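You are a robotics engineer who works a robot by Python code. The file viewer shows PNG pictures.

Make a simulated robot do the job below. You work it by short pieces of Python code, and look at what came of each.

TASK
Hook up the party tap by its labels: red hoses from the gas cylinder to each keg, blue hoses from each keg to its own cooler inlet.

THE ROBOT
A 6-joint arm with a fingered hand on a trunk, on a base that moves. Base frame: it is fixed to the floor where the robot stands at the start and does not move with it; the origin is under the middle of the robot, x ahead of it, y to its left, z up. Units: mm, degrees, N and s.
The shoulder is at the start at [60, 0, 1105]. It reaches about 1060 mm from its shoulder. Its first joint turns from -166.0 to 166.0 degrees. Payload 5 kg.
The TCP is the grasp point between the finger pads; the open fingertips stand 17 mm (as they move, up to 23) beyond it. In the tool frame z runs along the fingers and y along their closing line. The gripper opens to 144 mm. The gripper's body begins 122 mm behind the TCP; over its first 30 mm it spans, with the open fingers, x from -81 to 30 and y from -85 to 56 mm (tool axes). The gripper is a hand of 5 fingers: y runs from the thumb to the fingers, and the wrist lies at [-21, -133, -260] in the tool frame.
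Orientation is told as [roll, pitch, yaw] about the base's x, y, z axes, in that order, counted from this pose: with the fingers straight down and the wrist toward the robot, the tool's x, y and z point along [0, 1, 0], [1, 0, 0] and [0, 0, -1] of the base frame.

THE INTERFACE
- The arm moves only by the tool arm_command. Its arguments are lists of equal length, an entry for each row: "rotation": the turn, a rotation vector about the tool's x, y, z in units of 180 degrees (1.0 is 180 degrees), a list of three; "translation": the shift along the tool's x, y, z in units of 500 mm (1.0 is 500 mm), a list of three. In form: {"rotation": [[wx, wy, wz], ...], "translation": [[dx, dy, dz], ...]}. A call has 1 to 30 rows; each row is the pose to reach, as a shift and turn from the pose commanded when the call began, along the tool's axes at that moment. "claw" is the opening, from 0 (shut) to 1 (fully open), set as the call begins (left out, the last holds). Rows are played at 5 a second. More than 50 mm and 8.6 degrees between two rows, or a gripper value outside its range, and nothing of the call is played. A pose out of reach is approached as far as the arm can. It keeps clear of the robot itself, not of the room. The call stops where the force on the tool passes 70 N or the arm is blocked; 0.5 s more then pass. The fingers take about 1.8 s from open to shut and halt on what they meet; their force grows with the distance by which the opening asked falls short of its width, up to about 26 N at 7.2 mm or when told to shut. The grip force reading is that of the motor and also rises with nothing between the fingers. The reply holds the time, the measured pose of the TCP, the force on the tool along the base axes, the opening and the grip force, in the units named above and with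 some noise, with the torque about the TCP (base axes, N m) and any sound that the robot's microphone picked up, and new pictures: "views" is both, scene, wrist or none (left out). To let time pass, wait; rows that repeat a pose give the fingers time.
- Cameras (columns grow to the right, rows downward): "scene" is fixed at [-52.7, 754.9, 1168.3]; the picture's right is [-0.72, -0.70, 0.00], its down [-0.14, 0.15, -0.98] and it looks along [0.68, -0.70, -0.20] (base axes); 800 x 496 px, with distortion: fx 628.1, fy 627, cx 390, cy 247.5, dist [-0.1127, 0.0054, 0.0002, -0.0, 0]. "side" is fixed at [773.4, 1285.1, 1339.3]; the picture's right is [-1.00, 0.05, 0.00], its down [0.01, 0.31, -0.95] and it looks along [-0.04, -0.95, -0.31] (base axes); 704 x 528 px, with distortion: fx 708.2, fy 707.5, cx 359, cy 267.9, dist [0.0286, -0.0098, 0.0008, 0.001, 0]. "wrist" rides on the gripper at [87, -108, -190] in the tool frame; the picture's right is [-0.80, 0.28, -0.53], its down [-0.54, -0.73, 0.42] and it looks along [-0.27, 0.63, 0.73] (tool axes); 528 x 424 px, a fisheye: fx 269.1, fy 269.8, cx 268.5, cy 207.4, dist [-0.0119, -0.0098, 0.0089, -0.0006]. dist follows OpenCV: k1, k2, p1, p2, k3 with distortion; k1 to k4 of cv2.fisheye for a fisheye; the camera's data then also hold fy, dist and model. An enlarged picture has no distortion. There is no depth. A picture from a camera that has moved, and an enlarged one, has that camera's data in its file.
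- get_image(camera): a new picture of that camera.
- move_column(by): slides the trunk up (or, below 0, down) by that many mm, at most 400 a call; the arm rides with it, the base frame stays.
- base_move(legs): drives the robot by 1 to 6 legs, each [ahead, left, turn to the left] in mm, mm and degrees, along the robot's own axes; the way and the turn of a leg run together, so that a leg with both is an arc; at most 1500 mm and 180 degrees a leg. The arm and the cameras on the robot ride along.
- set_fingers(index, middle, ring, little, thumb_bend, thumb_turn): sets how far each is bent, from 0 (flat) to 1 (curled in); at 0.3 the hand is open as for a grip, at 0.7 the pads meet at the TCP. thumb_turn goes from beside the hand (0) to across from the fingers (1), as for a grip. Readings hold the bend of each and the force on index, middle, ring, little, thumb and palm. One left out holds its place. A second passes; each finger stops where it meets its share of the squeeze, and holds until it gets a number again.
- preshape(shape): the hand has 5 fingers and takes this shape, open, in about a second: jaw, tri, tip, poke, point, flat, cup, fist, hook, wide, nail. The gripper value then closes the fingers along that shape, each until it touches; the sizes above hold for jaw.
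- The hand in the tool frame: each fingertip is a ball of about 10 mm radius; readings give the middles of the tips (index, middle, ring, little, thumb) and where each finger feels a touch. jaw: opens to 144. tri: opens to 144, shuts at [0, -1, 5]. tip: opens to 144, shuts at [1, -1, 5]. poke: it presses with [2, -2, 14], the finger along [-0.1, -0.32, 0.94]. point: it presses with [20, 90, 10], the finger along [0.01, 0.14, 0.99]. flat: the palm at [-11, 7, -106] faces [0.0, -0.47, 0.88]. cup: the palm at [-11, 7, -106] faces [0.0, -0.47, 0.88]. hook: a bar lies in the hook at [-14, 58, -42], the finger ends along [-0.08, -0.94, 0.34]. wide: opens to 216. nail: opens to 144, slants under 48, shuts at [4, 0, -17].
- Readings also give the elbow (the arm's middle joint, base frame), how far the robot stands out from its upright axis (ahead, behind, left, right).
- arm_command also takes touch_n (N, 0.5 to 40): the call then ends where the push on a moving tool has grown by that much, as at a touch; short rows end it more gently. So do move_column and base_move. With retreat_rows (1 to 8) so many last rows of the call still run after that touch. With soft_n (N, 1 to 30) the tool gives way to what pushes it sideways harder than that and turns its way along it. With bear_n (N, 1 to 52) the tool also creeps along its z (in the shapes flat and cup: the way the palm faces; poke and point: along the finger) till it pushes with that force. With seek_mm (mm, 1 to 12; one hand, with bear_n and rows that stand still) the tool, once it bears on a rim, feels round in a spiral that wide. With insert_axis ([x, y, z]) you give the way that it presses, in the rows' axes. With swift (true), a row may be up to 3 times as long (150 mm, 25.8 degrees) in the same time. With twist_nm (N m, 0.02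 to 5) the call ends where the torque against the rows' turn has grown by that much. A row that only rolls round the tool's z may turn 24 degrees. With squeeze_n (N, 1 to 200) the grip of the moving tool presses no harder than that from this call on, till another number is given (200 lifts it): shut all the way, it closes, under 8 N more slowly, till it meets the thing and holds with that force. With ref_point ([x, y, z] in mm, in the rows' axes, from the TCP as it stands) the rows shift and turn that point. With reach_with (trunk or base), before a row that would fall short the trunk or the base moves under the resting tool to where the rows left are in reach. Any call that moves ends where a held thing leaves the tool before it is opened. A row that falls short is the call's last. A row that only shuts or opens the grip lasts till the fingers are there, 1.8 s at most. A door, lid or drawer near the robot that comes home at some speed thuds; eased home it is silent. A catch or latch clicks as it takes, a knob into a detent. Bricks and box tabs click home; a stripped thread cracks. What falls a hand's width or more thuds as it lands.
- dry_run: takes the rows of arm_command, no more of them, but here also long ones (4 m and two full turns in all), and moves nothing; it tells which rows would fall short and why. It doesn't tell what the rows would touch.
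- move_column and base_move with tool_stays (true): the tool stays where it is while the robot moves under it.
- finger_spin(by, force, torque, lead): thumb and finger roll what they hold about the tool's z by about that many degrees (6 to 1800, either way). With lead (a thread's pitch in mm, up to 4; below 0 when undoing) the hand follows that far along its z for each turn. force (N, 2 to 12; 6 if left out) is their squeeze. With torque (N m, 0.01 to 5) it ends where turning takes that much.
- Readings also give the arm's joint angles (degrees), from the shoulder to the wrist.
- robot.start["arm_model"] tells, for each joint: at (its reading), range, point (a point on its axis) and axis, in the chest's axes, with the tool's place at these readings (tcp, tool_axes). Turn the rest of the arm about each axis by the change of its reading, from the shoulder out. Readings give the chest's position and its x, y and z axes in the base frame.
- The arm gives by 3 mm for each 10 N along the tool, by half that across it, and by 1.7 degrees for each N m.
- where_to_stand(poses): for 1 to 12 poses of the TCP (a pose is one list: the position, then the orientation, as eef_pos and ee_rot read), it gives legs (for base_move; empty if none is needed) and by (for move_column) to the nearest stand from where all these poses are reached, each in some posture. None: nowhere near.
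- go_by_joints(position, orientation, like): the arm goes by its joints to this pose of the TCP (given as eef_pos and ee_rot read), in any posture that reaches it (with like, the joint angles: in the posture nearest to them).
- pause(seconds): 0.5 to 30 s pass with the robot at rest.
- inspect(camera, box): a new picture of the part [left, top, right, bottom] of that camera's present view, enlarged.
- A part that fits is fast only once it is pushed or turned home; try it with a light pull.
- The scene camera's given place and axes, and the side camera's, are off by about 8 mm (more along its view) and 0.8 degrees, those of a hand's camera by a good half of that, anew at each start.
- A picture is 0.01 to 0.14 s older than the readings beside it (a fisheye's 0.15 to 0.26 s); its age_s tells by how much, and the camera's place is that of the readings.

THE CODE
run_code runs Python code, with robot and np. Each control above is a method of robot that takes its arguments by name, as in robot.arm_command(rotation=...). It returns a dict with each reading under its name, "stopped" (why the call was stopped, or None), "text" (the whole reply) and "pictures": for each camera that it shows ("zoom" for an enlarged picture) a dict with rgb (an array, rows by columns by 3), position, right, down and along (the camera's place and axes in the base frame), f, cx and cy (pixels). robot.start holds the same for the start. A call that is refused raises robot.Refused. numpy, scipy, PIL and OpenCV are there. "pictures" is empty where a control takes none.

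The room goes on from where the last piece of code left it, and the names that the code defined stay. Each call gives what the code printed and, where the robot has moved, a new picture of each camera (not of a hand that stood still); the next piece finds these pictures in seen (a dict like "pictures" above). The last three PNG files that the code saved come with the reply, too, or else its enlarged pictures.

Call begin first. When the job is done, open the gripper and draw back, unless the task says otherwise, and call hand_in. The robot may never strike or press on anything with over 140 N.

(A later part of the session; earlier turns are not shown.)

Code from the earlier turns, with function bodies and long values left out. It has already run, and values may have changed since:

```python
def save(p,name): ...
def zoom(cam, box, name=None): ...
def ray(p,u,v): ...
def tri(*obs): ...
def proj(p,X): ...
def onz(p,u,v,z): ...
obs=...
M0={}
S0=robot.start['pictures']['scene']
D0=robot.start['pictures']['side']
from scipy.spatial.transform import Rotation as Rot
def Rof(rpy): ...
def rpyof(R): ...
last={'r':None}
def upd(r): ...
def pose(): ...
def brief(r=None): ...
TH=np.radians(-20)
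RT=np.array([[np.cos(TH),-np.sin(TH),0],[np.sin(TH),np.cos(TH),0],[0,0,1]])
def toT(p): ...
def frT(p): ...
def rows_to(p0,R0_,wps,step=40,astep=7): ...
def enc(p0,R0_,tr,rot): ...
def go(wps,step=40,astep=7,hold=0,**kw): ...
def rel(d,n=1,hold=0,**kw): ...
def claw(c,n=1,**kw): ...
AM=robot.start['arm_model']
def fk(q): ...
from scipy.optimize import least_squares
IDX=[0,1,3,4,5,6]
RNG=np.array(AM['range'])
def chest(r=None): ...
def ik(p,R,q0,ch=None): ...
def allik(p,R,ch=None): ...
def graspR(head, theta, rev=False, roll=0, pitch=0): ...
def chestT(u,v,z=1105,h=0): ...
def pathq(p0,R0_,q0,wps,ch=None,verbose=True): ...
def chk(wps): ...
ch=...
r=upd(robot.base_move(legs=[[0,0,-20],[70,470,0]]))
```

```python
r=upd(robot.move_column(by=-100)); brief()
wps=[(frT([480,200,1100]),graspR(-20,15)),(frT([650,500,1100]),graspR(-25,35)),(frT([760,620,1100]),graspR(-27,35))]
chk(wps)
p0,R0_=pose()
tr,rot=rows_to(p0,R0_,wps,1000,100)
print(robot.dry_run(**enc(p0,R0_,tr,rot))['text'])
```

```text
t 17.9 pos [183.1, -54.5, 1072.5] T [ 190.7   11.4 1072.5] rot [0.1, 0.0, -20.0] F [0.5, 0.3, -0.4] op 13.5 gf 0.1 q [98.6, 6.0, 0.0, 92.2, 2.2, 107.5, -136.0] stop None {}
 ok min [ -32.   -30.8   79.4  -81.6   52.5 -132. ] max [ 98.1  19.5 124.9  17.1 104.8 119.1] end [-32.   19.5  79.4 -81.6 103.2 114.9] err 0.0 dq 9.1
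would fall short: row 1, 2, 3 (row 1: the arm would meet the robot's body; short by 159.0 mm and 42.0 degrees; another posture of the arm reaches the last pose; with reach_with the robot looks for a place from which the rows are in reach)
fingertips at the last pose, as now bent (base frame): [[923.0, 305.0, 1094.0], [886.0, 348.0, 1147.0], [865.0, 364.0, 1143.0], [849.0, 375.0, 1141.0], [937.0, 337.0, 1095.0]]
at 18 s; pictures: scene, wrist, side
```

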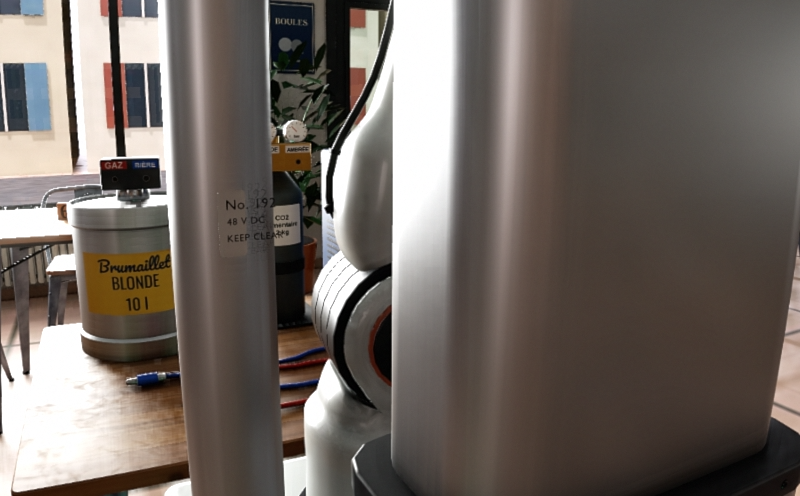

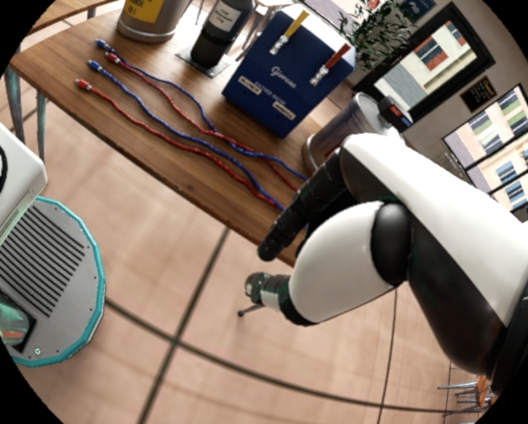

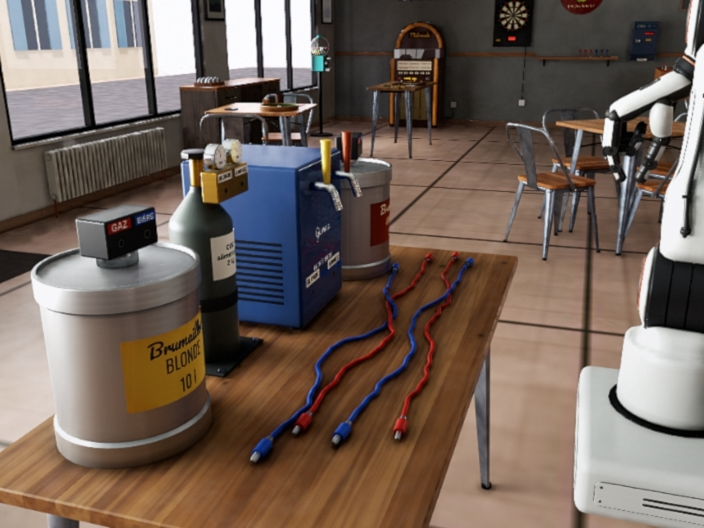

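```python
def dry(wps):
    p0,R0_=pose(); tr,rot=rows_to(p0,R0_,wps,10000,170)
    t=robot.dry_run(**enc(p0,R0_,tr,rot))['text']; print(t.split('\nfingertips')[0]); return t
wps=[(frT([450,-20,1080]),graspR(-30,10)),(frT([630,150,1080]),graspR(-25,20)),(frT([700,400,1100]),graspR(-25,30)),(frT([760,620,1100]),graspR(-27,35))]
chk(wps); dry(wps)
```

```text
ok min [ -32.    -9.1   79.4  -81.6   47.4 -132. ] max [ 98.1  19.5 109.1  16.8 104.7 115. ] end [-32.   19.5  79.4 -81.6 103.2 114.9] err 0.0 dq 7.2
every row is in reach
at 18 s; pictures: scene, wrist, side
```

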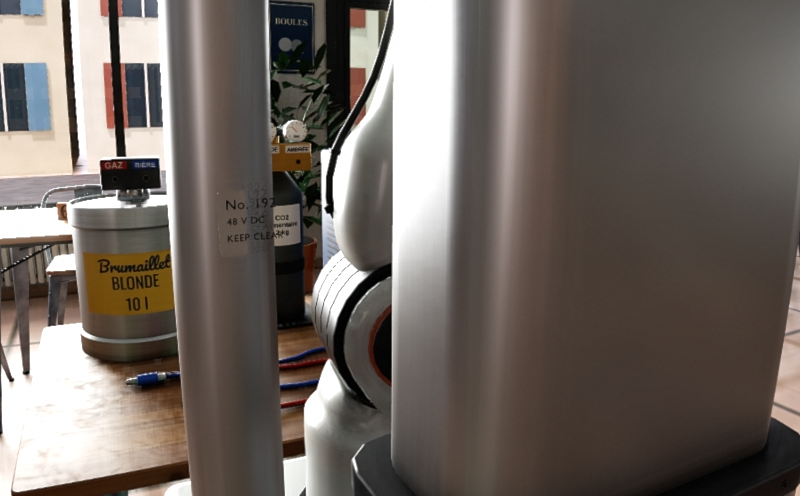

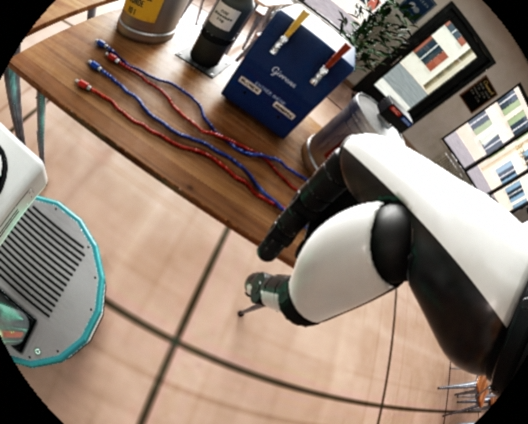

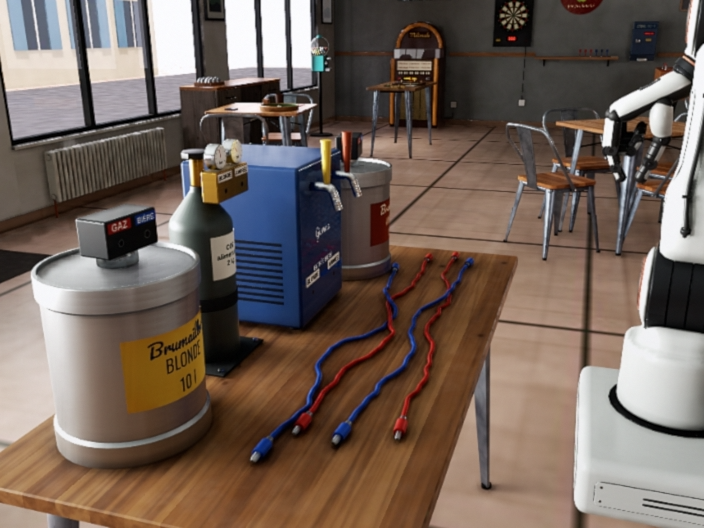

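```python
go(wps[:2],step=30,astep=5,hold=2); brief()
def wimg():
    r=robot.get_image(camera='wrist'); return r['pictures']['wrist']
def wzoom(X,half=45,name=None,cam='wrist',base=None):
    b=base or (wimg() if cam=='wrist' else {'scene':S0,'side':D0}[cam])
    H,W=b['rgb'].shape[:2]
    uv=proj(b,X); hw=half; hh=half*H/W
    u=min(max(uv[0],hw),W-hw); v=min(max(uv[1],hh),H-hh)
    z=zoom(cam,[int(u-hw),int(v-hh),int(u+hw),int(v+hh)],name)
    return z
wa=wzoom((M0['Cbl']+M0['Cam'])/2,50,'a.png'); print({a:b for a,b in wa.items() if a!='rgb'},proj(wa,[M0['Cbl'],M0['Cam']]))
wb=wzoom((M0['Gbl']+M0['Gam'])/2,45,'b.png'); print(proj(wb,[M0['Gbl'],M0['Gam']]))
wc=wzoom((M0['K2gas']+M0['K2beer'])/2,45,'c.png'); print(proj(wc,[M0['K2gas'],M0['K2beer']]))
```

```text
t 25.5 pos [643.2, -75.6, 1080.9] T [ 630.3  148.9 1080.9] rot [19.8, 0.0, -114.9] F [0.2, 0.6, -0.1] op 13.5 gf 0.1 q [24.1, -1.3, 0.0, 102.6, -53.6, 62.9, 76.1] stop None {}
{'position': array([ 705.7,   15. , 1287.3]), 'right': array([-1. ,  0.1,  0.2]), 'down': array([-0. ,  0.8, -0.6]), 'along': array([-0.3, -0.6, -0.8]), 'f': 1066.3, 'cx': 788.7, 'cy': 39.0, 'age_s': 0.186} [[221.7 388.5]
 [368.6 125.2]]
[[-626.2  536.2]
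 [-107.   139.1]]
[[288.6 338.7]
 [310.1 283.5]]
at 26 s; pictures: scene, wrist, side, a.png, b.png, c.png
```

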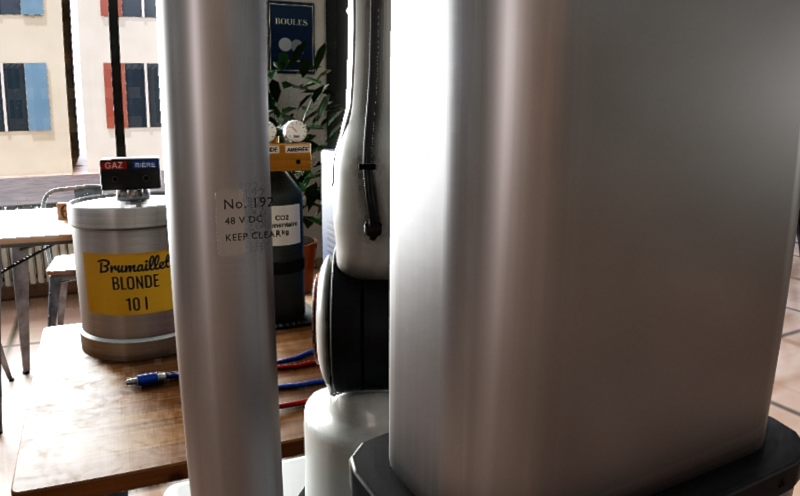

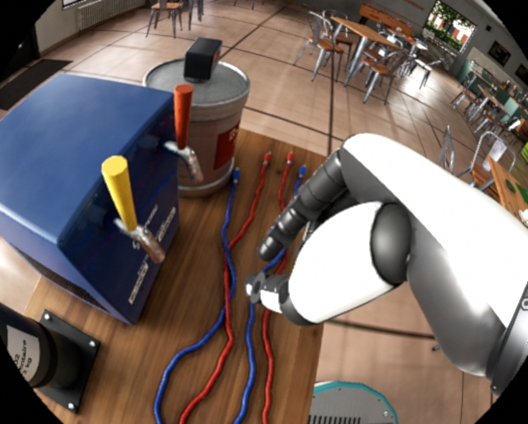

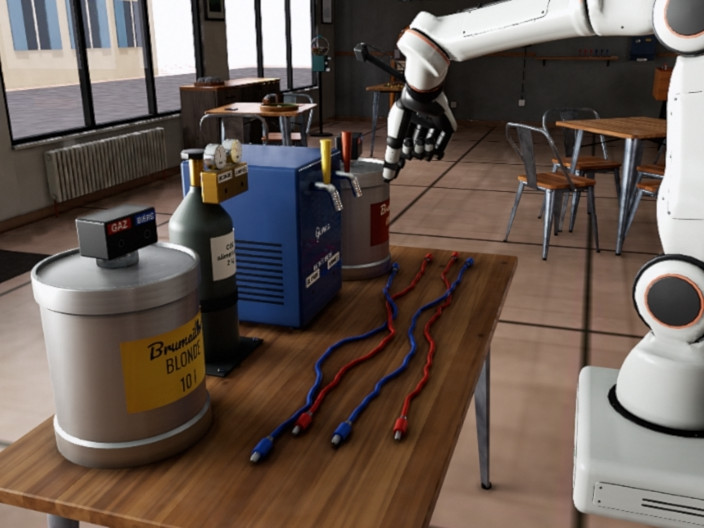

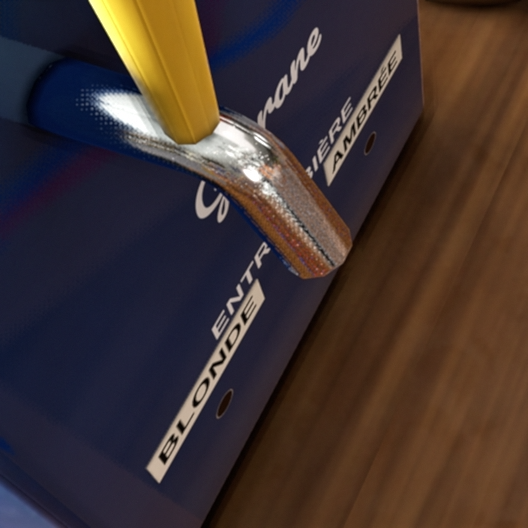

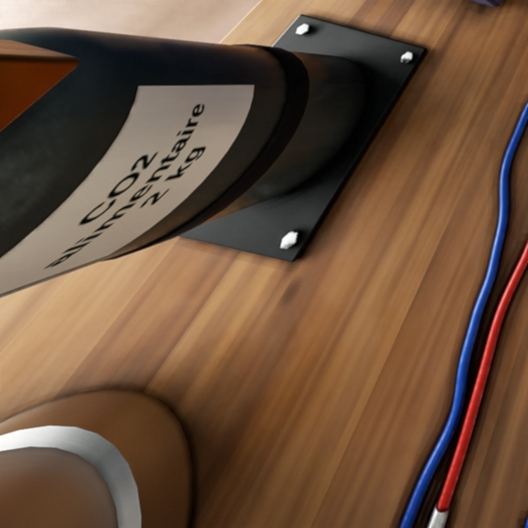

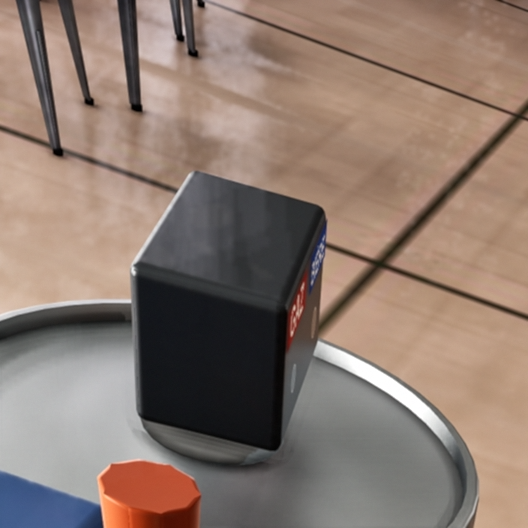

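```python
OB=[]  # (cam, pic, name, u, v)
def strip(p): return {k:v for k,v in p.items() if k!='rgb'}
def addob(cam,p,**pts):
    for k,(u,v) in pts.items(): OB.append((cam,strip(p),k,u,v))
addob('wrist',wa,Cbl=(225,404),Cam=(370,143)); addob('wrist',wc,K2gas=(293,379),K2beer=(315,322))
for k,o in obs.items():
    if k.startswith(('K','G','C')) or 'tip' in k:
        addob('scene',o[0][0],**{k.replace(' ',''):o[0][1:]}); addob('side',o[1][0],**{k.replace(' ',''):o[1][1:]})
wps=[(frT([740,340,1070]),graspR(-20,40))]
chk(wps);dry(wps)
go(wps,step=30,astep=5,hold=3); brief()
wa=wzoom((M0['Gbl']+M0['Gam'])/2,50,'a.png'); print(proj(wa,[M0['Gbl'],M0['Gam']]))
wb=wzoom((M0['Cbl']+M0['Cam'])/2,40,'b.png'); print(proj(wb,[M0['Cbl'],M0['Cam']]))
wps=[(frT([740,500,1090]),graspR(-25,38)),(frT([800,620,1085]),graspR(-27,35))]
chk(wps);dry(wps)
go(wps,step=30,astep=5,hold=3); brief()
wc=wzoom((M0['K1gas']+M0['K1beer'])/2,50,'c.png'); print(proj(wc,[M0['K1gas'],M0['K1beer']]))
```

```text
ok min [ -0.   -3.8 103.5 -70.7  54.   78.9] max [ 22.4  -1.8 111.9 -53.8  61.9 121.9] end [ -0.   -2.  111.9 -70.7  54.  121.9] err 0.0 dq 4.2
every row is in reach
t 27.8 pos [811.5, 66.2, 1068.7] T [ 739.9  339.8 1068.7] rot [40.1, -0.2, -110.1] F [-1.1, -0.1, 0.7] op 13.5 gf 0.1 q [-0.3, -2.0, 0.0, 112.3, -71.3, 54.1, 122.7] stop None {}
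[[218.3 363.7]
 [377.9 159.1]]
[[215.9 416.3]
 [310.1 132.1]]
 ok min [-29.9  -1.7  72.5 -81.   57.3 113.8] max [ -2.6  25.6 111.4 -72.  101.6 123.4] end [-29.9  25.6  72.5 -81.  101.6 113.8] err 0.0 dq 4.8
every row is in reach
t 31.1 pos [965.0, 310.0, 1084.4] T [ 800.8  621.4 1084.4] rot [35.0, 0.2, -117.1] F [0.2, 0.2, -0.1] op 13.6 gf 0.2 q [-30.0, 25.6, 0.0, 72.7, -80.9, 101.6, 114.1] stop None {}
[[231.2 358.9]
 [356.3 143.7]]
at 31 s; pictures: scene, wrist, side, a.png, b.png, c.png
```

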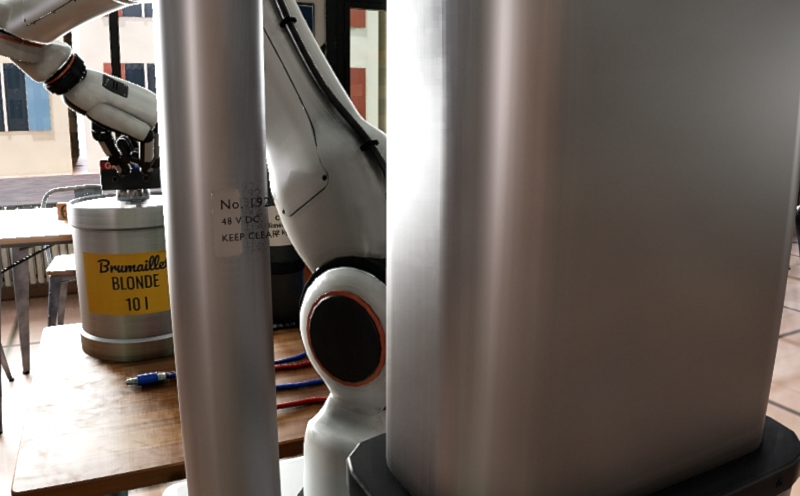

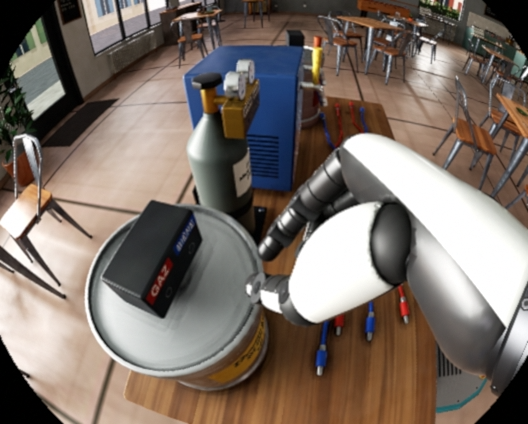

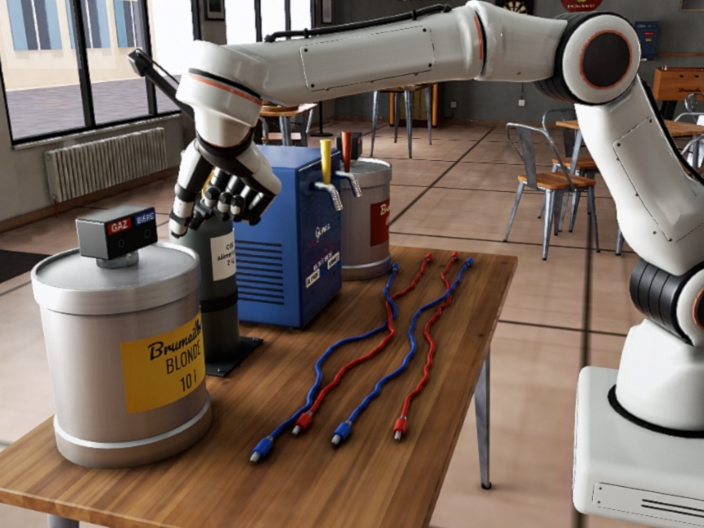

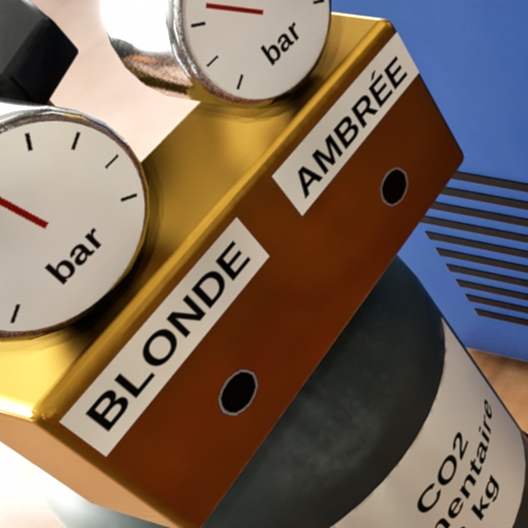

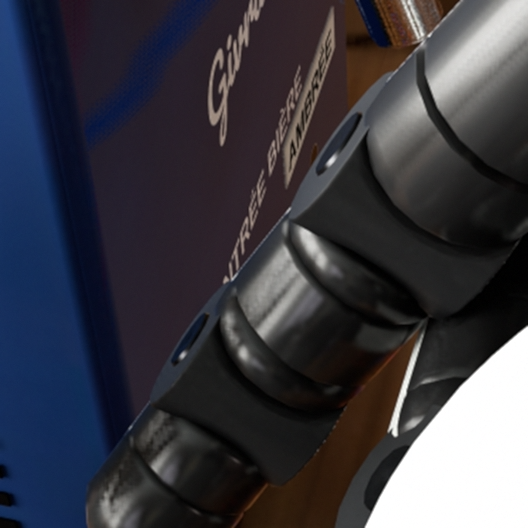

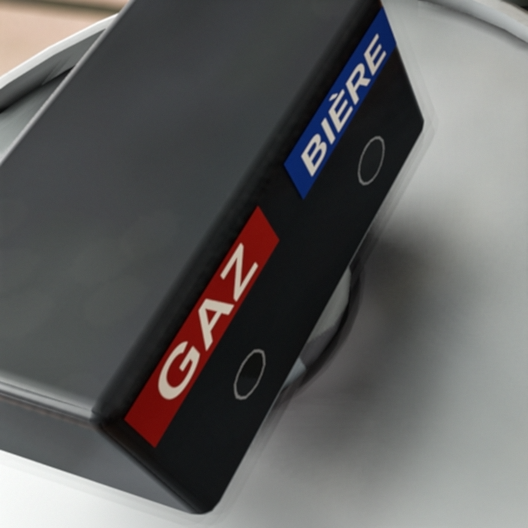

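```python
addob('wrist',wa,Gbl=(239,392),Gam=(394,186)); addob('wrist',wc,K1gas=(249.5,374.5),K1beer=(371.5,161))
wps=[(frT([720,640,1060]),graspR(0,35)),(frT([690,660,1000]),graspR(35,35))]
chk(wps);dry(wps)
go(wps,step=30,astep=4,hold=3); brief()
wa=wzoom((M0['K1gas']+M0['K1beer'])/2,45,'a.png'); print(proj(wa,[M0['K1gas'],M0['K1beer']]))
wb=wzoom((M0['Gbl']+M0['Gam'])/2,40,'b.png'); print(proj(wb,[M0['Gbl'],M0['Gam']]))
wc=wzoom(M0['B1L'],45,'c.png'); print(proj(wc,[M0['B1L tip'],M0['R1L tip']]))
```

```text
ok min [-31.2  -7.2  77.3 -79.4  21.8  97.5] max [-19.5  22.6 125.4 -49.2  97.6 119.2] end [-19.5  -7.2 125.4 -49.2  21.8  97.5] err 0.0 dq 5.0
every row is in reach
t 35.1 pos [874.3, 383.5, 1000.8] T [ 690.4  659.4 1000.8] rot [34.8, -0.2, -54.7] F [-0.3, 1.3, 0.2] op 13.6 gf 0.1 q [-19.6, -7.1, 0.0, 125.2, -49.1, 22.0, 96.8] stop None {}
[[164.5 305.1]
 [398.2 280.5]]
[[145.8 320.3]
 [280.8 299.8]]
[[156.2 278.2]
 [459.6 282.3]]
at 35 s; pictures: scene, wrist, side, a.png, b.png, c.png
```

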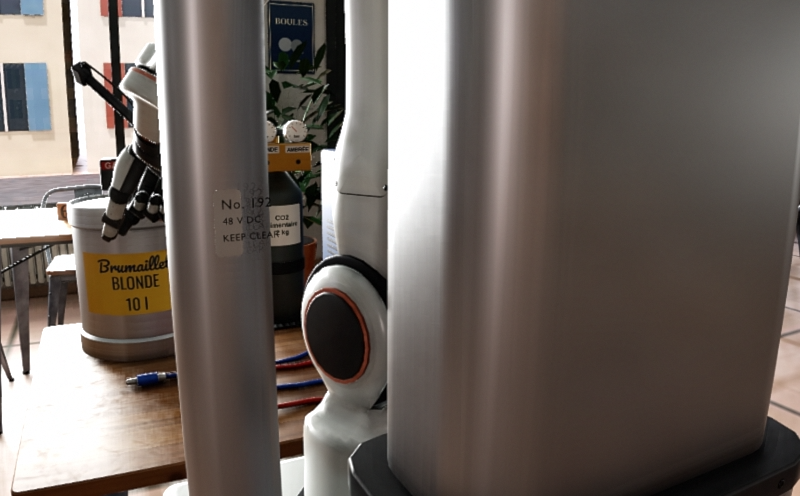

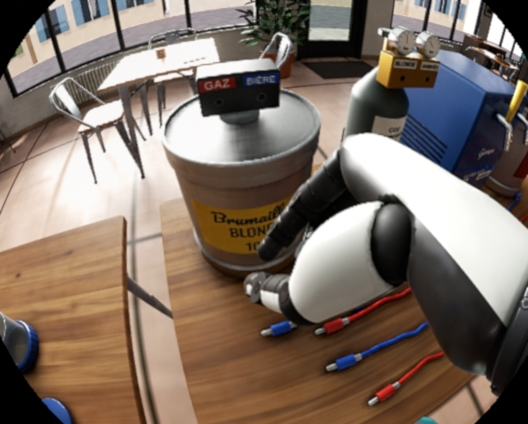

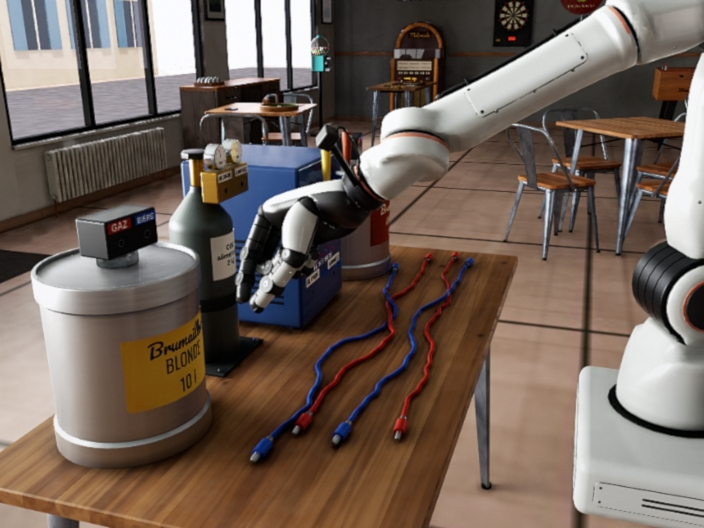

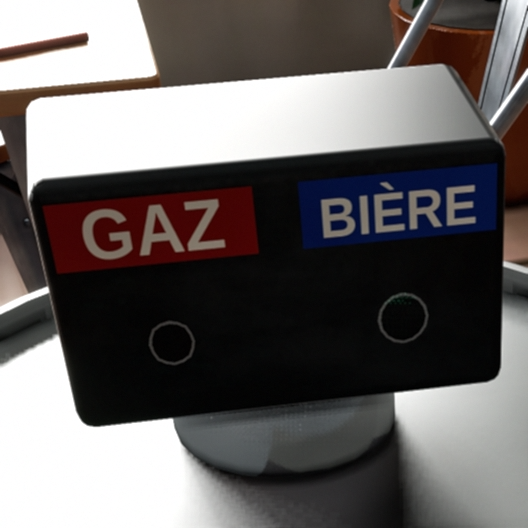

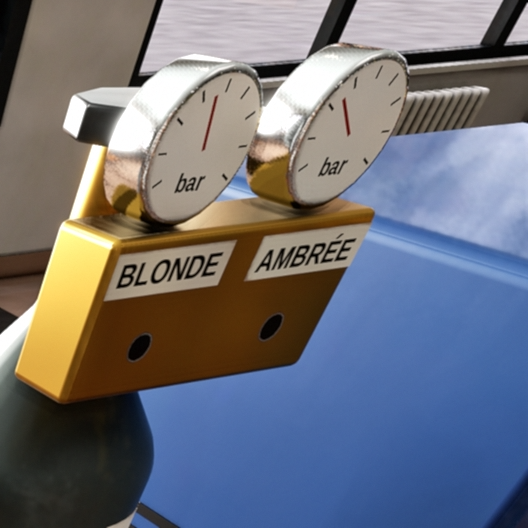

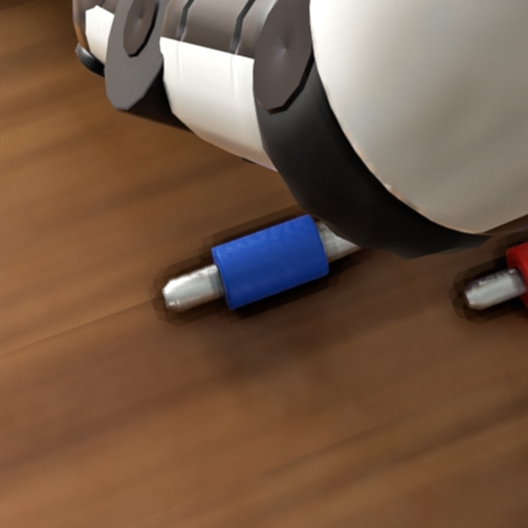

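```python
addob('wrist',wa,K1gas=(172,342.5),K1beer=(403.5,317.5)); addob('wrist',wb,Gbl=(139.5,347.5),Gam=(270.5,327)); addob('wrist',wc,B1Ltip=(165,297),R1Ltip=(466,298))
CAL={c:np.zeros(6) for c in ('scene','side','wrist')}
def corr(p,cam,x=None):
    x=CAL[cam] if x is None else x
    A=np.stack([p['right'],p['down'],p['along']],1).astype(float)
    q=dict(p); q['position']=np.array(p['position'])+A@x[:3]
    B=A@Rot.from_rotvec(np.radians(x[3:])).as_matrix()
    q['right'],q['down'],q['along']=B.T
    return q
LM={}
def BA(verbose=True):
    names=sorted({o[2] for o in OB}); cams=['scene','side','wrist']
    x0=np.r_[np.concatenate([CAL[c] for c in cams]),np.concatenate([tri(*[(corr(o[1],o[0]),o[3],o[4]) for o in OB if o[2]==n])[0] for n in names])]
    def res(x,raw=False):
        out=[]
        for cam,p,n,u,v in OB:
            i=cams.index(cam);q=corr(p,cam,x[6*i:6*i+6]);j=names.index(n);X=x[18+3*j:21+3*j]
            d=np.linalg.norm(X-q['position']);e=(proj(q,X)-[u,v])/q['f']*d
            s=(0.4 if cam!='wrist' else np.hypot(0.3,d*0.0015))*(2 if 'tip' in n else 1)
            out.append(e if raw else e/s)
        if raw: return out
        pr=np.r_[x[:12]/np.tile([6,6,10,.6,.6,.6],2),x[12:18]/[3.5,3.5,5,.35,.35,.35]]
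        return np.r_[np.concatenate(out),pr]
    s=least_squares(res,x0);x=s.x;C=np.linalg.inv(s.jac.T@s.jac);sd=np.sqrt(np.diag(C))
    for i,c in enumerate(cams):
        CAL[c]=x[6*i:6*i+6]
        if verbose: print(c,np.round(CAL[c],2).tolist(),np.round(sd[6*i:6*i+6],2).tolist())
    for j,n in enumerate(names):
        LM[n]=x[18+3*j:21+3*j]
        if verbose: print(n,LM[n],toT(LM[n]),sd[18+3*j:21+3*j])
    if verbose:
        for o,e in zip(OB,res(x,True)):
            if np.linalg.norm(e)>0.7: print(o[0],o[2],e)
    print('cost',s.cost,len(OB))
BA()
```

```text
scene [1.5, -1.86, 3.5, -0.21, -0.01, -0.29] [3.82, 4.34, 1.95, 0.21, 0.18, 0.13]
side [0.74, 0.32, 5.42, -0.33, 0.05, 0.21] [2.72, 2.74, 2.31, 0.1, 0.13, 0.19]
wrist [0.17, 0.25, 0.3, 0.45, 0.12, 0.16] [0.93, 2.21, 2.04, 0.15, 0.19, 0.13]
B1Ltip [886.1 390.  752.8] [699.3 669.6 752.8] [1.1 1.3 2.7]
B2Ltip [768.3 349.8 752.7] [602.3 591.5 752.7] [1.3 1.6 2.6]
Cam [ 759.  -265.7  814.3] [804.1   9.9 814.3] [1.6 2.  2.7]
Cbl [ 804.3 -143.7  814.2] [804.9 140.  814.2] [1.4 1.7 2.6]
Gam [ 925.     1.7 1079.6] [ 868.6  318.  1079.6] [1.1 1.1 2.8]
Gbl [ 946.3   60.1 1079.6] [ 868.7  380.1 1079.6] [1.  1.1 2.8]
K1beer [1036.3  261.2 1059.2] [ 884.4  599.9 1059.2] [0.9 0.9 2.9]
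K1gas [1060.9  309.3 1059.1] [ 891.1  653.5 1059.1] [0.9 1.  2.9]
K2beer [ 679.8 -542.7 1060.3] [ 824.5 -277.5 1060.3] [1.9 3.3 2.8]
K2gas [ 689.  -489.6 1060.2] [ 814.9 -224.4 1060.2] [1.8 2.9 2.8]
R1Ltip [828.4 319.3 752.9] [669.2 583.4 752.9] [1.1 1.3 2.6]
R2Ltip [672.  343.  753.1] [514.1 552.2 753.1] [1.3 1.7 2.5]
wrist B1Ltip [-0.7 -0.9]
wrist R1Ltip [-0.7 -0.3]
cost 3.9785721975011614 38
at 35 s; pictures: none, as the robot has not moved
```

```python
Rp=graspR(69,35)
wps=[(frT([690,650,900]),graspR(55,35)),(frT([699,632,800]),Rp)]
chk(wps);dry(wps)
go(wps,step=25,astep=3,hold=3,claw=0.3); brief()
wa=wzoom(frT([699,636,753]),45,'a.png'); print(proj(corr(wa,'wrist'),[LM['B1Ltip']]))
sb=wzoom(frT([699,636,775]),55,'b.png',cam='side')
sc=wzoom(frT([699,636,775]),60,'c.png',cam='scene')
def tips(r=None):
    r=r or last['r']; p=np.array(r['eef_pos']);R=Rof(r['ee_rot']); return np.array(r['fingertips'])@R.T+p
print(toT(tips()))
print(proj(corr(sb,'side'),tips()[[0,4]]),proj(corr(sc,'scene'),tips()[[0,4]]),proj(corr(wa,'wrist'),tips()[[0,4]]))
```

```text
ok min [-17.6  -6.3 123.9 -44.3   4.8 -93.4] max [  0.8  21.8 129.4 100.8  32.9  92.2] end [  0.8  21.8 123.9  97.6  32.9 -93.4] err 0.0 dq 54.4
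would fall short: row 1, 2 (row 1: the arm can't take that pose from this posture; short by 41.0 mm and 8.0 degrees; another posture of the arm reaches the last pose; with reach_with the robot looks for a place from which the rows are in reach)
t 39.0 pos [872.1, 354.9, 800.3] T [698.1 631.8 800.3] rot [35.2, 0.1, -21.3] F [-0.3, 0.5, -0.2] op 42.1 gf 0.1 q [0.7, 21.8, 0.0, 124.0, 98.1, 32.7, -93.5] stop None {}
[ 90.  220.6]
[[730.3 635.  795.5]
 [691.8 584.4 848.3]
 [686.4 558.1 844.9]
 [684.4 538.8 841.4]
 [665.  634.7 797.5]]
[[223.  144.8]
 [481.9 179.3]] [[384.7 119.2]
 [407.8 200.2]] [[310.2  -8.3]
 [198.6 349.2]]
at 39 s; pictures: scene, wrist, side, a.png, b.png, c.png
```

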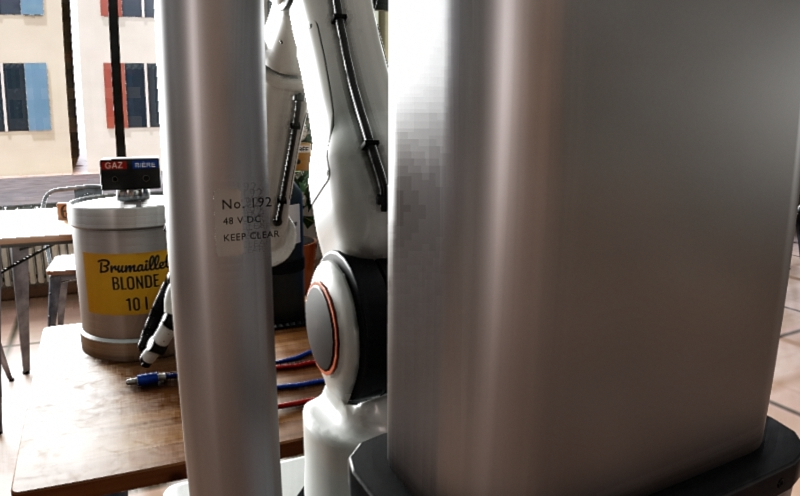

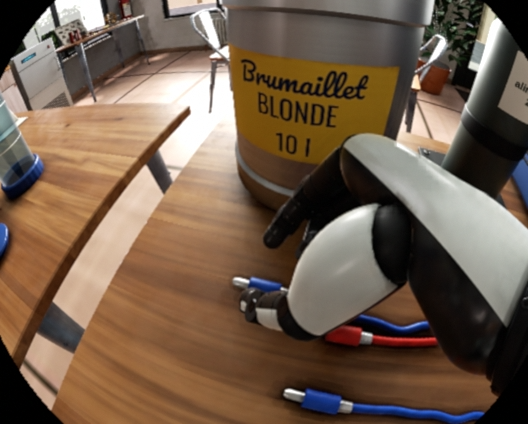

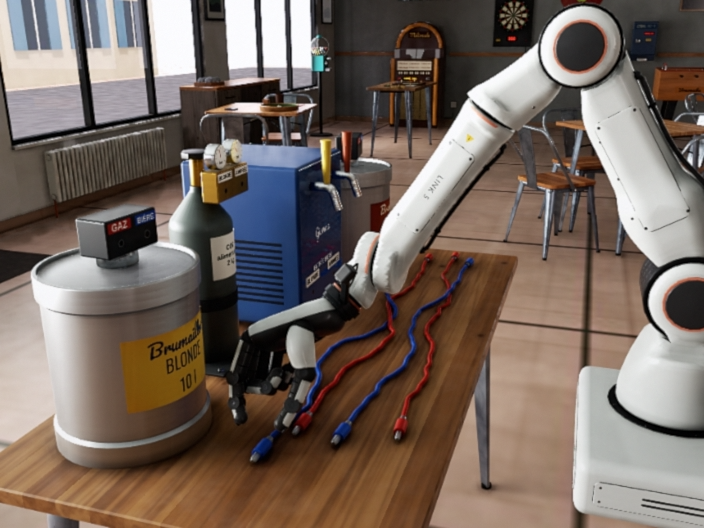

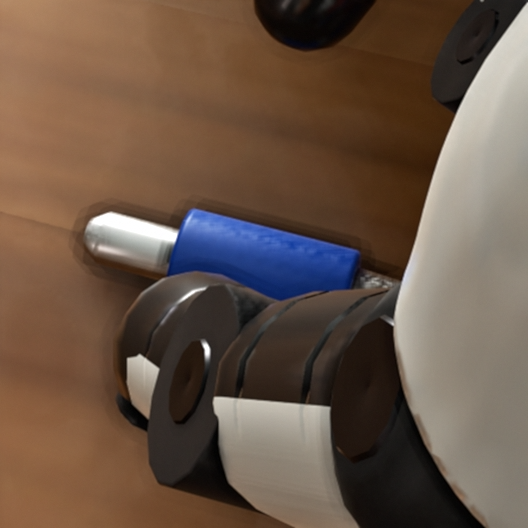

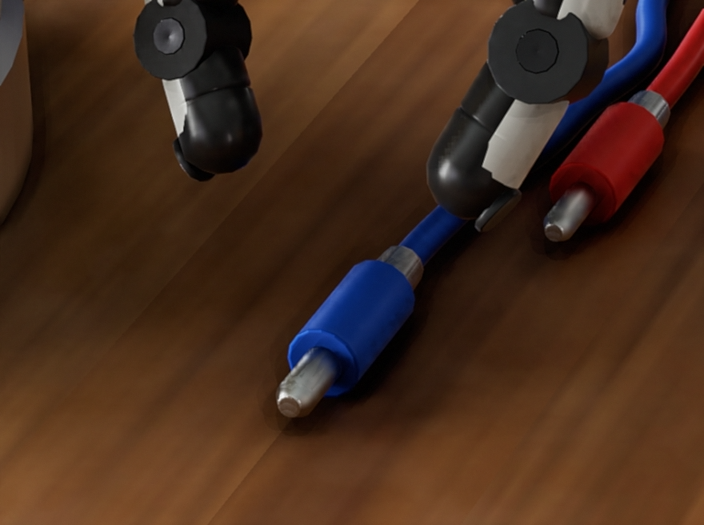

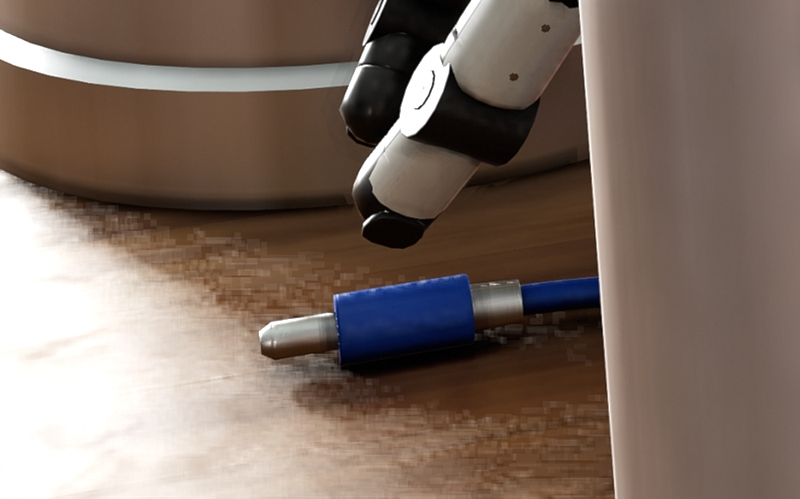

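```python
addob('wrist',wa,B1Ltip=(85,233)); addob('side',sb,B1Ltip=(288,407)); addob('scene',sc,B1Ltip=(260,341))
BA(False); print(toT(LM['B1Ltip']),CAL)
go([(frT([698.5,629,770]),Rp)],step=15,hold=2); brief()
r=rel([0,0,-22],n=11,touch_n=2.5); brief(); print(r['text'])
sb=wzoom(frT([699,636,765]),45,'b.png',cam='side')
sc=wzoom(frT([699,636,765]),50,'c.png',cam='scene')
wa=wzoom(frT([699,636,753]),45,'a.png')
```

```text
cost 5.713285540622419 41
[698.5 669.1 752.8] {'scene': array([ 2.8, -2.5,  2.9, -0.2, -0. , -0.3]), 'side': array([ 0.4, -0.4,  5.5, -0.4,  0.1,  0.2]), 'wrist': array([ 0.4, -0.4,  0.7,  0.4,  0.2,  0.2])}
t 40.1 pos [872.4, 351.7, 771.4] T [699.5 628.9 771.4] rot [35.2, 0.1, -21.3] F [0.2, 0.8, -0.2] op 42.1 gf 0.2 q [1.0, 26.0, 0.0, 123.7, 103.8, 34.4, -101.3] stop None {}
t 42.2 pos [872.1, 352.2, 757.7] T [699.  629.2 757.7] rot [35.2, 0.2, -21.3] F [-0.2, -0.9, 1.2] op 42.5 gf 0.0 q [1.0, 27.6, 0.0, 123.6, 105.9, 35.0, -104.1] stop stopped in row 8: the force on the tool changed by as much as was asked; the commanded pose now lies on the row's line, as far along as the tool got {}
clock: 42.2
eef_pos: [872.1, 352.2, 757.7]
ee_rot: [35.2, 0.2, -21.3]
force: [-0.2, -0.9, 1.2]
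ft_torque: [0.01, 0.06, 0.0]
opening: 42.5
gripper_force: 0.0
shape: tip
bend: [0.57, 0.93, 0.95, 0.96, 0.58, 1.0]
finger forces: [0.0, 0.0, 0.1, 0.1, 0.7, 0.1]
fingertips: [[-0.3, 30.6, 6.6], [-11.2, -5.3, -66.6], [-34.7, -10.1, -79.0], [-52.5, -11.7, -87.3], [0.1, -33.2, 3.6]]
touch: [-, -, -, -, [-7.0, -36.4, 16.3]]
joint angles: [1.0, 27.6, 0.0, 123.6, 105.9, 35.0, -104.1]
elbow: [468.3, 328.3, 1302.0]
joints allow a turn about the tool's z of: [20.0, -90.0]
trunk travel left (down, up): [-414.0, 176.0]
robot x, y, heading: [227.4, 418.8, -20.1]
stands out: [695.0, 319.0, 319.0, 319.0]
chest position: [229.3, 419.8, 1004.1]
chest axes: [[0.9398, -0.3417, -0.0011], [0.3417, 0.9398, -0.0005], [0.0012, 0.0001, 1.0]]
stopped in row 8: the force on the tool changed by as much as was asked; the commanded pose now lies on the row's line, as far along as the tool got
at 42 s; pictures: scene, wrist, side, b.png, c.png, a.png
```

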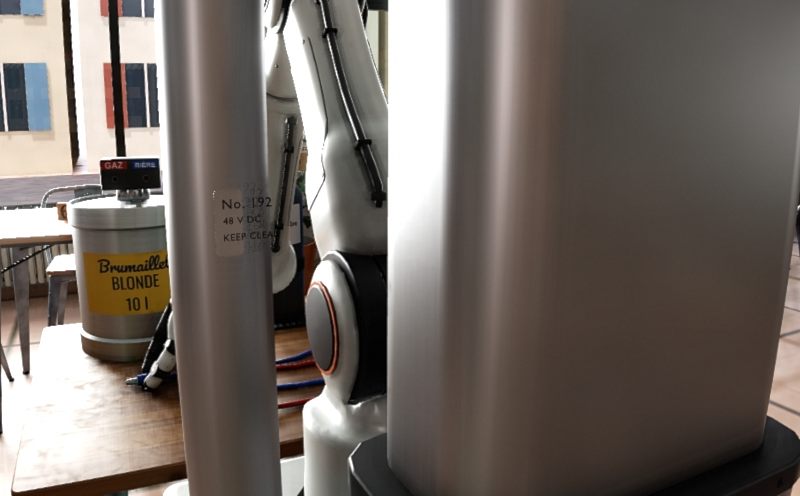

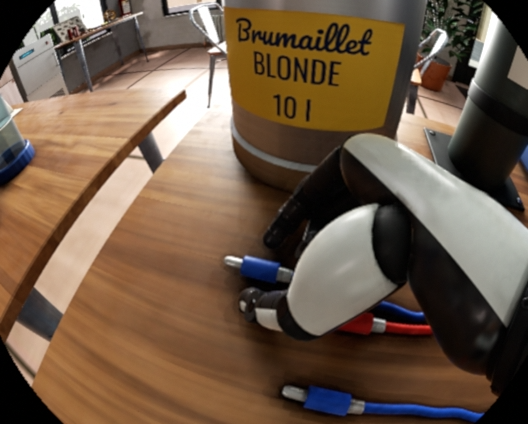

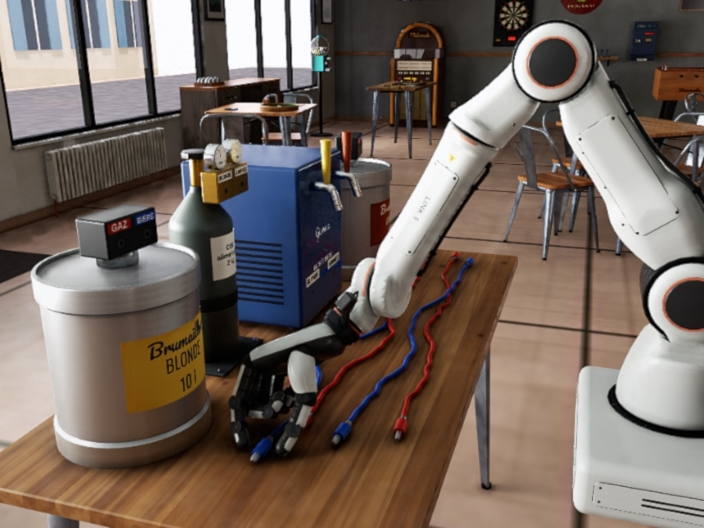

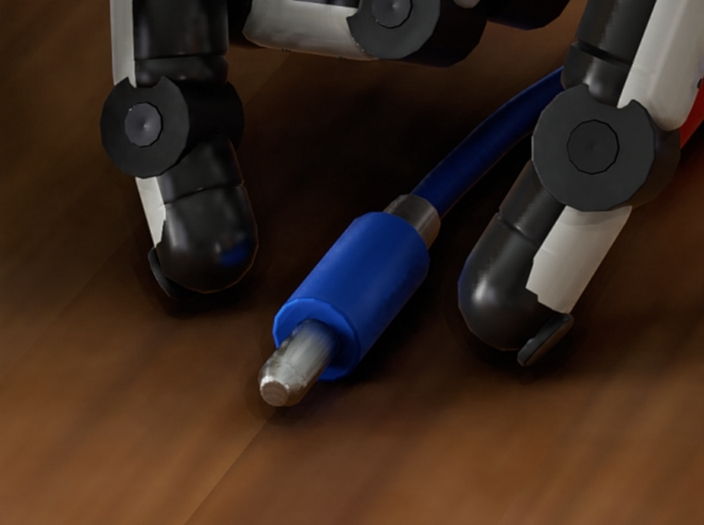

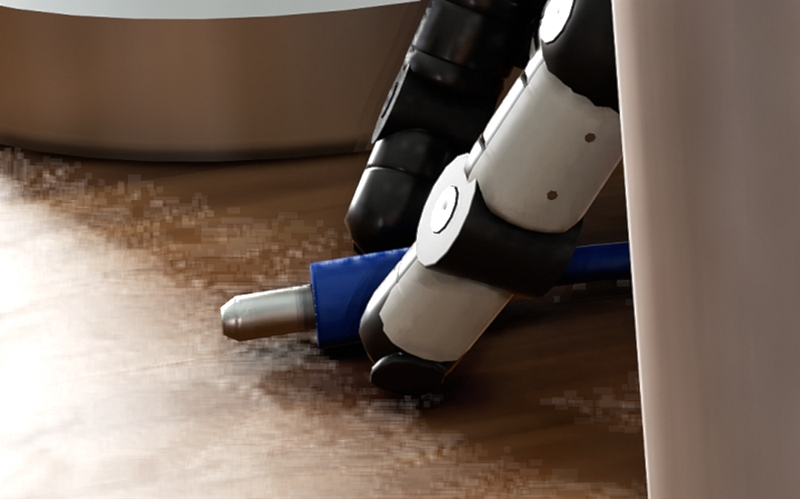

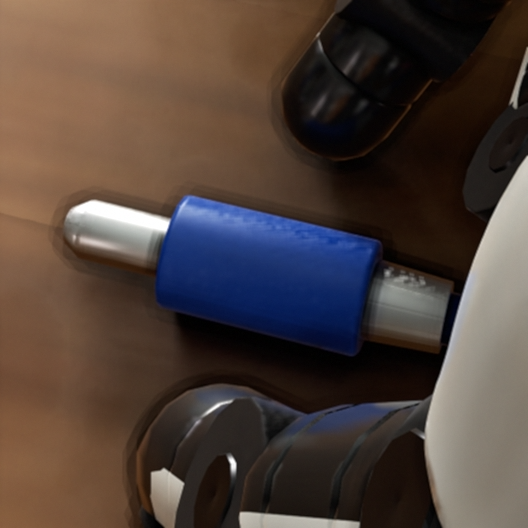

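```python
addob('wrist',wa,B1Ltip=(64,228))
r=claw(0.0,n=3,squeeze_n=20); brief(); print(r['text'])
sb=wzoom(frT([699,636,765]),45,'b.png',cam='side')
wa=wzoom(frT([699,636,753]),45,'a.png')
```

```text
t 44.3 pos [873.1, 352.9, 759.0] T [699.7 630.2 759. ] rot [35.2, 0.1, -21.3] F [-0.1, 0.4, 1.3] op 10.7 gf 8.7 q [1.0, 27.6, 0.0, 123.5, 105.9, 35.1, -104.2] stop None {}
clock: 44.3
eef_pos: [873.1, 352.9, 759.0]
ee_rot: [35.2, 0.1, -21.3]
force: [-0.1, 0.4, 1.3]
mean force: [-0.26, 0.05, 0.52]
ft_torque: [-0.02, -0.01, -0.01]
opening: 10.7
gripper_force: 8.7
shape: tip
bend: [0.68, 0.97, 0.99, 1.0, 0.66, 1.0]
finger forces: [7.6, 0.0, 0.0, 0.0, 7.5, 0.1]
fingertips: [[0.8, 13.5, 6.3], [-12.5, -6.4, -76.0], [-34.9, -10.2, -87.9], [-50.8, -10.2, -95.4], [0.5, -18.1, 4.3]]
touch: [[-0.2, 6.1, 6.8], -, -, -, [-1.7, -9.9, 7.5]]
joint angles: [1.0, 27.6, 0.0, 123.5, 105.9, 35.1, -104.2]
elbow: [468.3, 328.3, 1302.0]
joints allow a turn about the tool's z of: [20.0, -90.0]
trunk travel left (down, up): [-414.0, 176.0]
robot x, y, heading: [227.4, 418.8, -20.1]
stands out: [688.0, 319.0, 319.0, 319.0]
chest position: [229.3, 419.8, 1004.1]
chest axes: [[0.9398, -0.3416, -0.0011], [0.3416, 0.9398, -0.0005], [0.0012, 0.0001, 1.0]]
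at 44 s; pictures: scene, wrist, side, b.png, a.png
```

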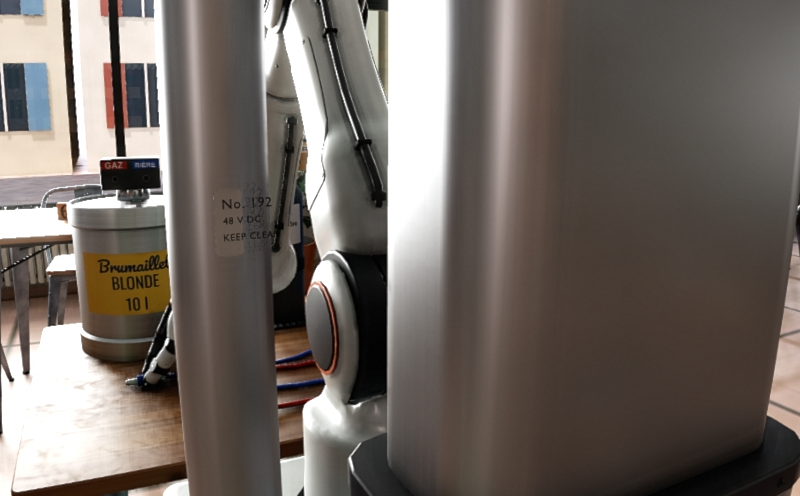

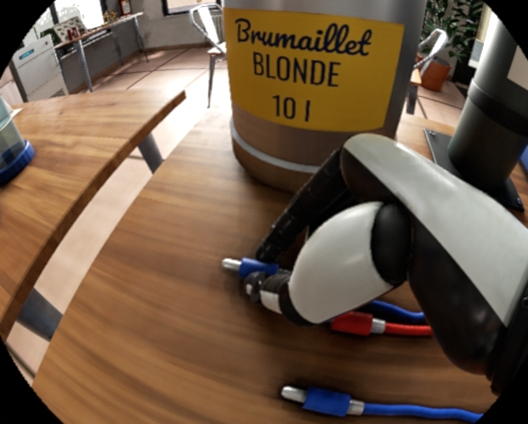

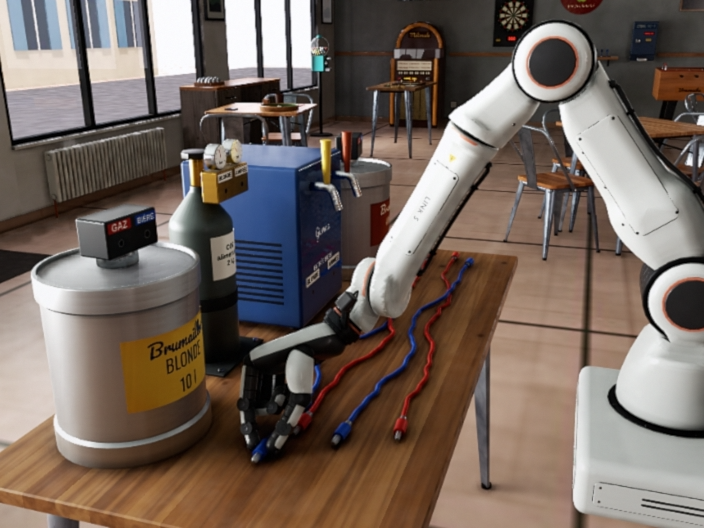

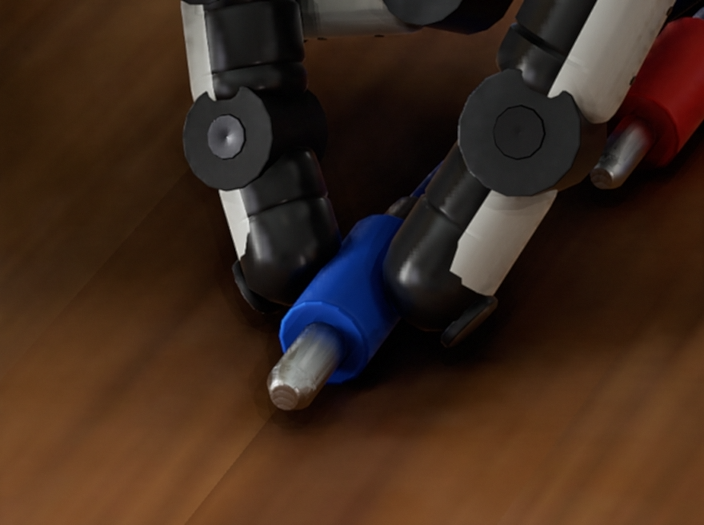

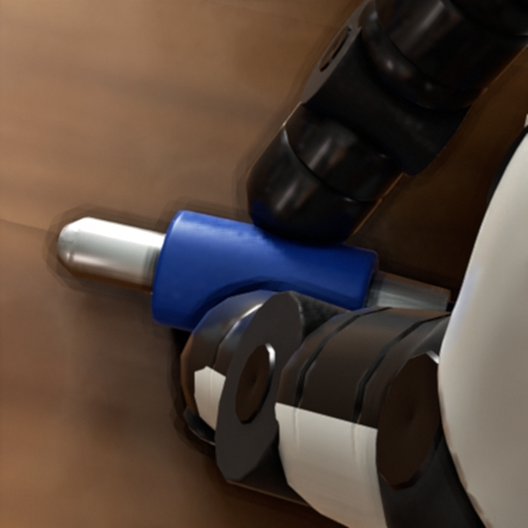

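```python
r=claw(0.0,n=4,squeeze_n=200); brief(); print(r['finger forces'],r['fingertips'][0],r['fingertips'][4])
r=rel([0,0,40],n=6,hold=2); brief(); print(r['finger forces'],r['fingertips'][0],r['fingertips'][4],r.get('touch'))
p,R=pose()
sb=wzoom(p,45,'b.png',cam='side')
sc=wzoom(p,50,'c.png',cam='scene')
wa=wzoom(p+R@[8,0,10],45,'a.png')
```

```text
t 45.2 pos [873.1, 352.7, 759.2] T [699.8 630.  759.2] rot [35.2, 0.1, -21.3] F [-0.2, 0.5, 1.8] op 8.8 gf 12.1 q [1.1, 27.6, 0.0, 123.5, 105.8, 35.1, -104.1] stop None {}
[10.7, 0.0, 0.0, 0.0, 10.7, 0.1] [1.8, 12.4, 6.0] [0.5, -18.1, 4.3]
t 46.9 pos [871.0, 352.2, 797.3] T [698.  628.9 797.3] rot [35.0, 0.2, -20.8] F [0.5, 0.3, -0.3] op 8.7 gf 11.5 q [1.1, 22.1, 0.0, 123.8, 97.3, 33.2, -93.6] stop None {}
[9.9, 0.0, 0.0, 0.1, 10.1, 0.0] [1.8, 12.4, 6.0] [0.5, -18.1, 4.3] [[0.5, 6.2, 8.6], None, None, None, [-0.9, -10.3, 7.7]]
at 47 s; pictures: scene, wrist, side, b.png, c.png, a.png
```

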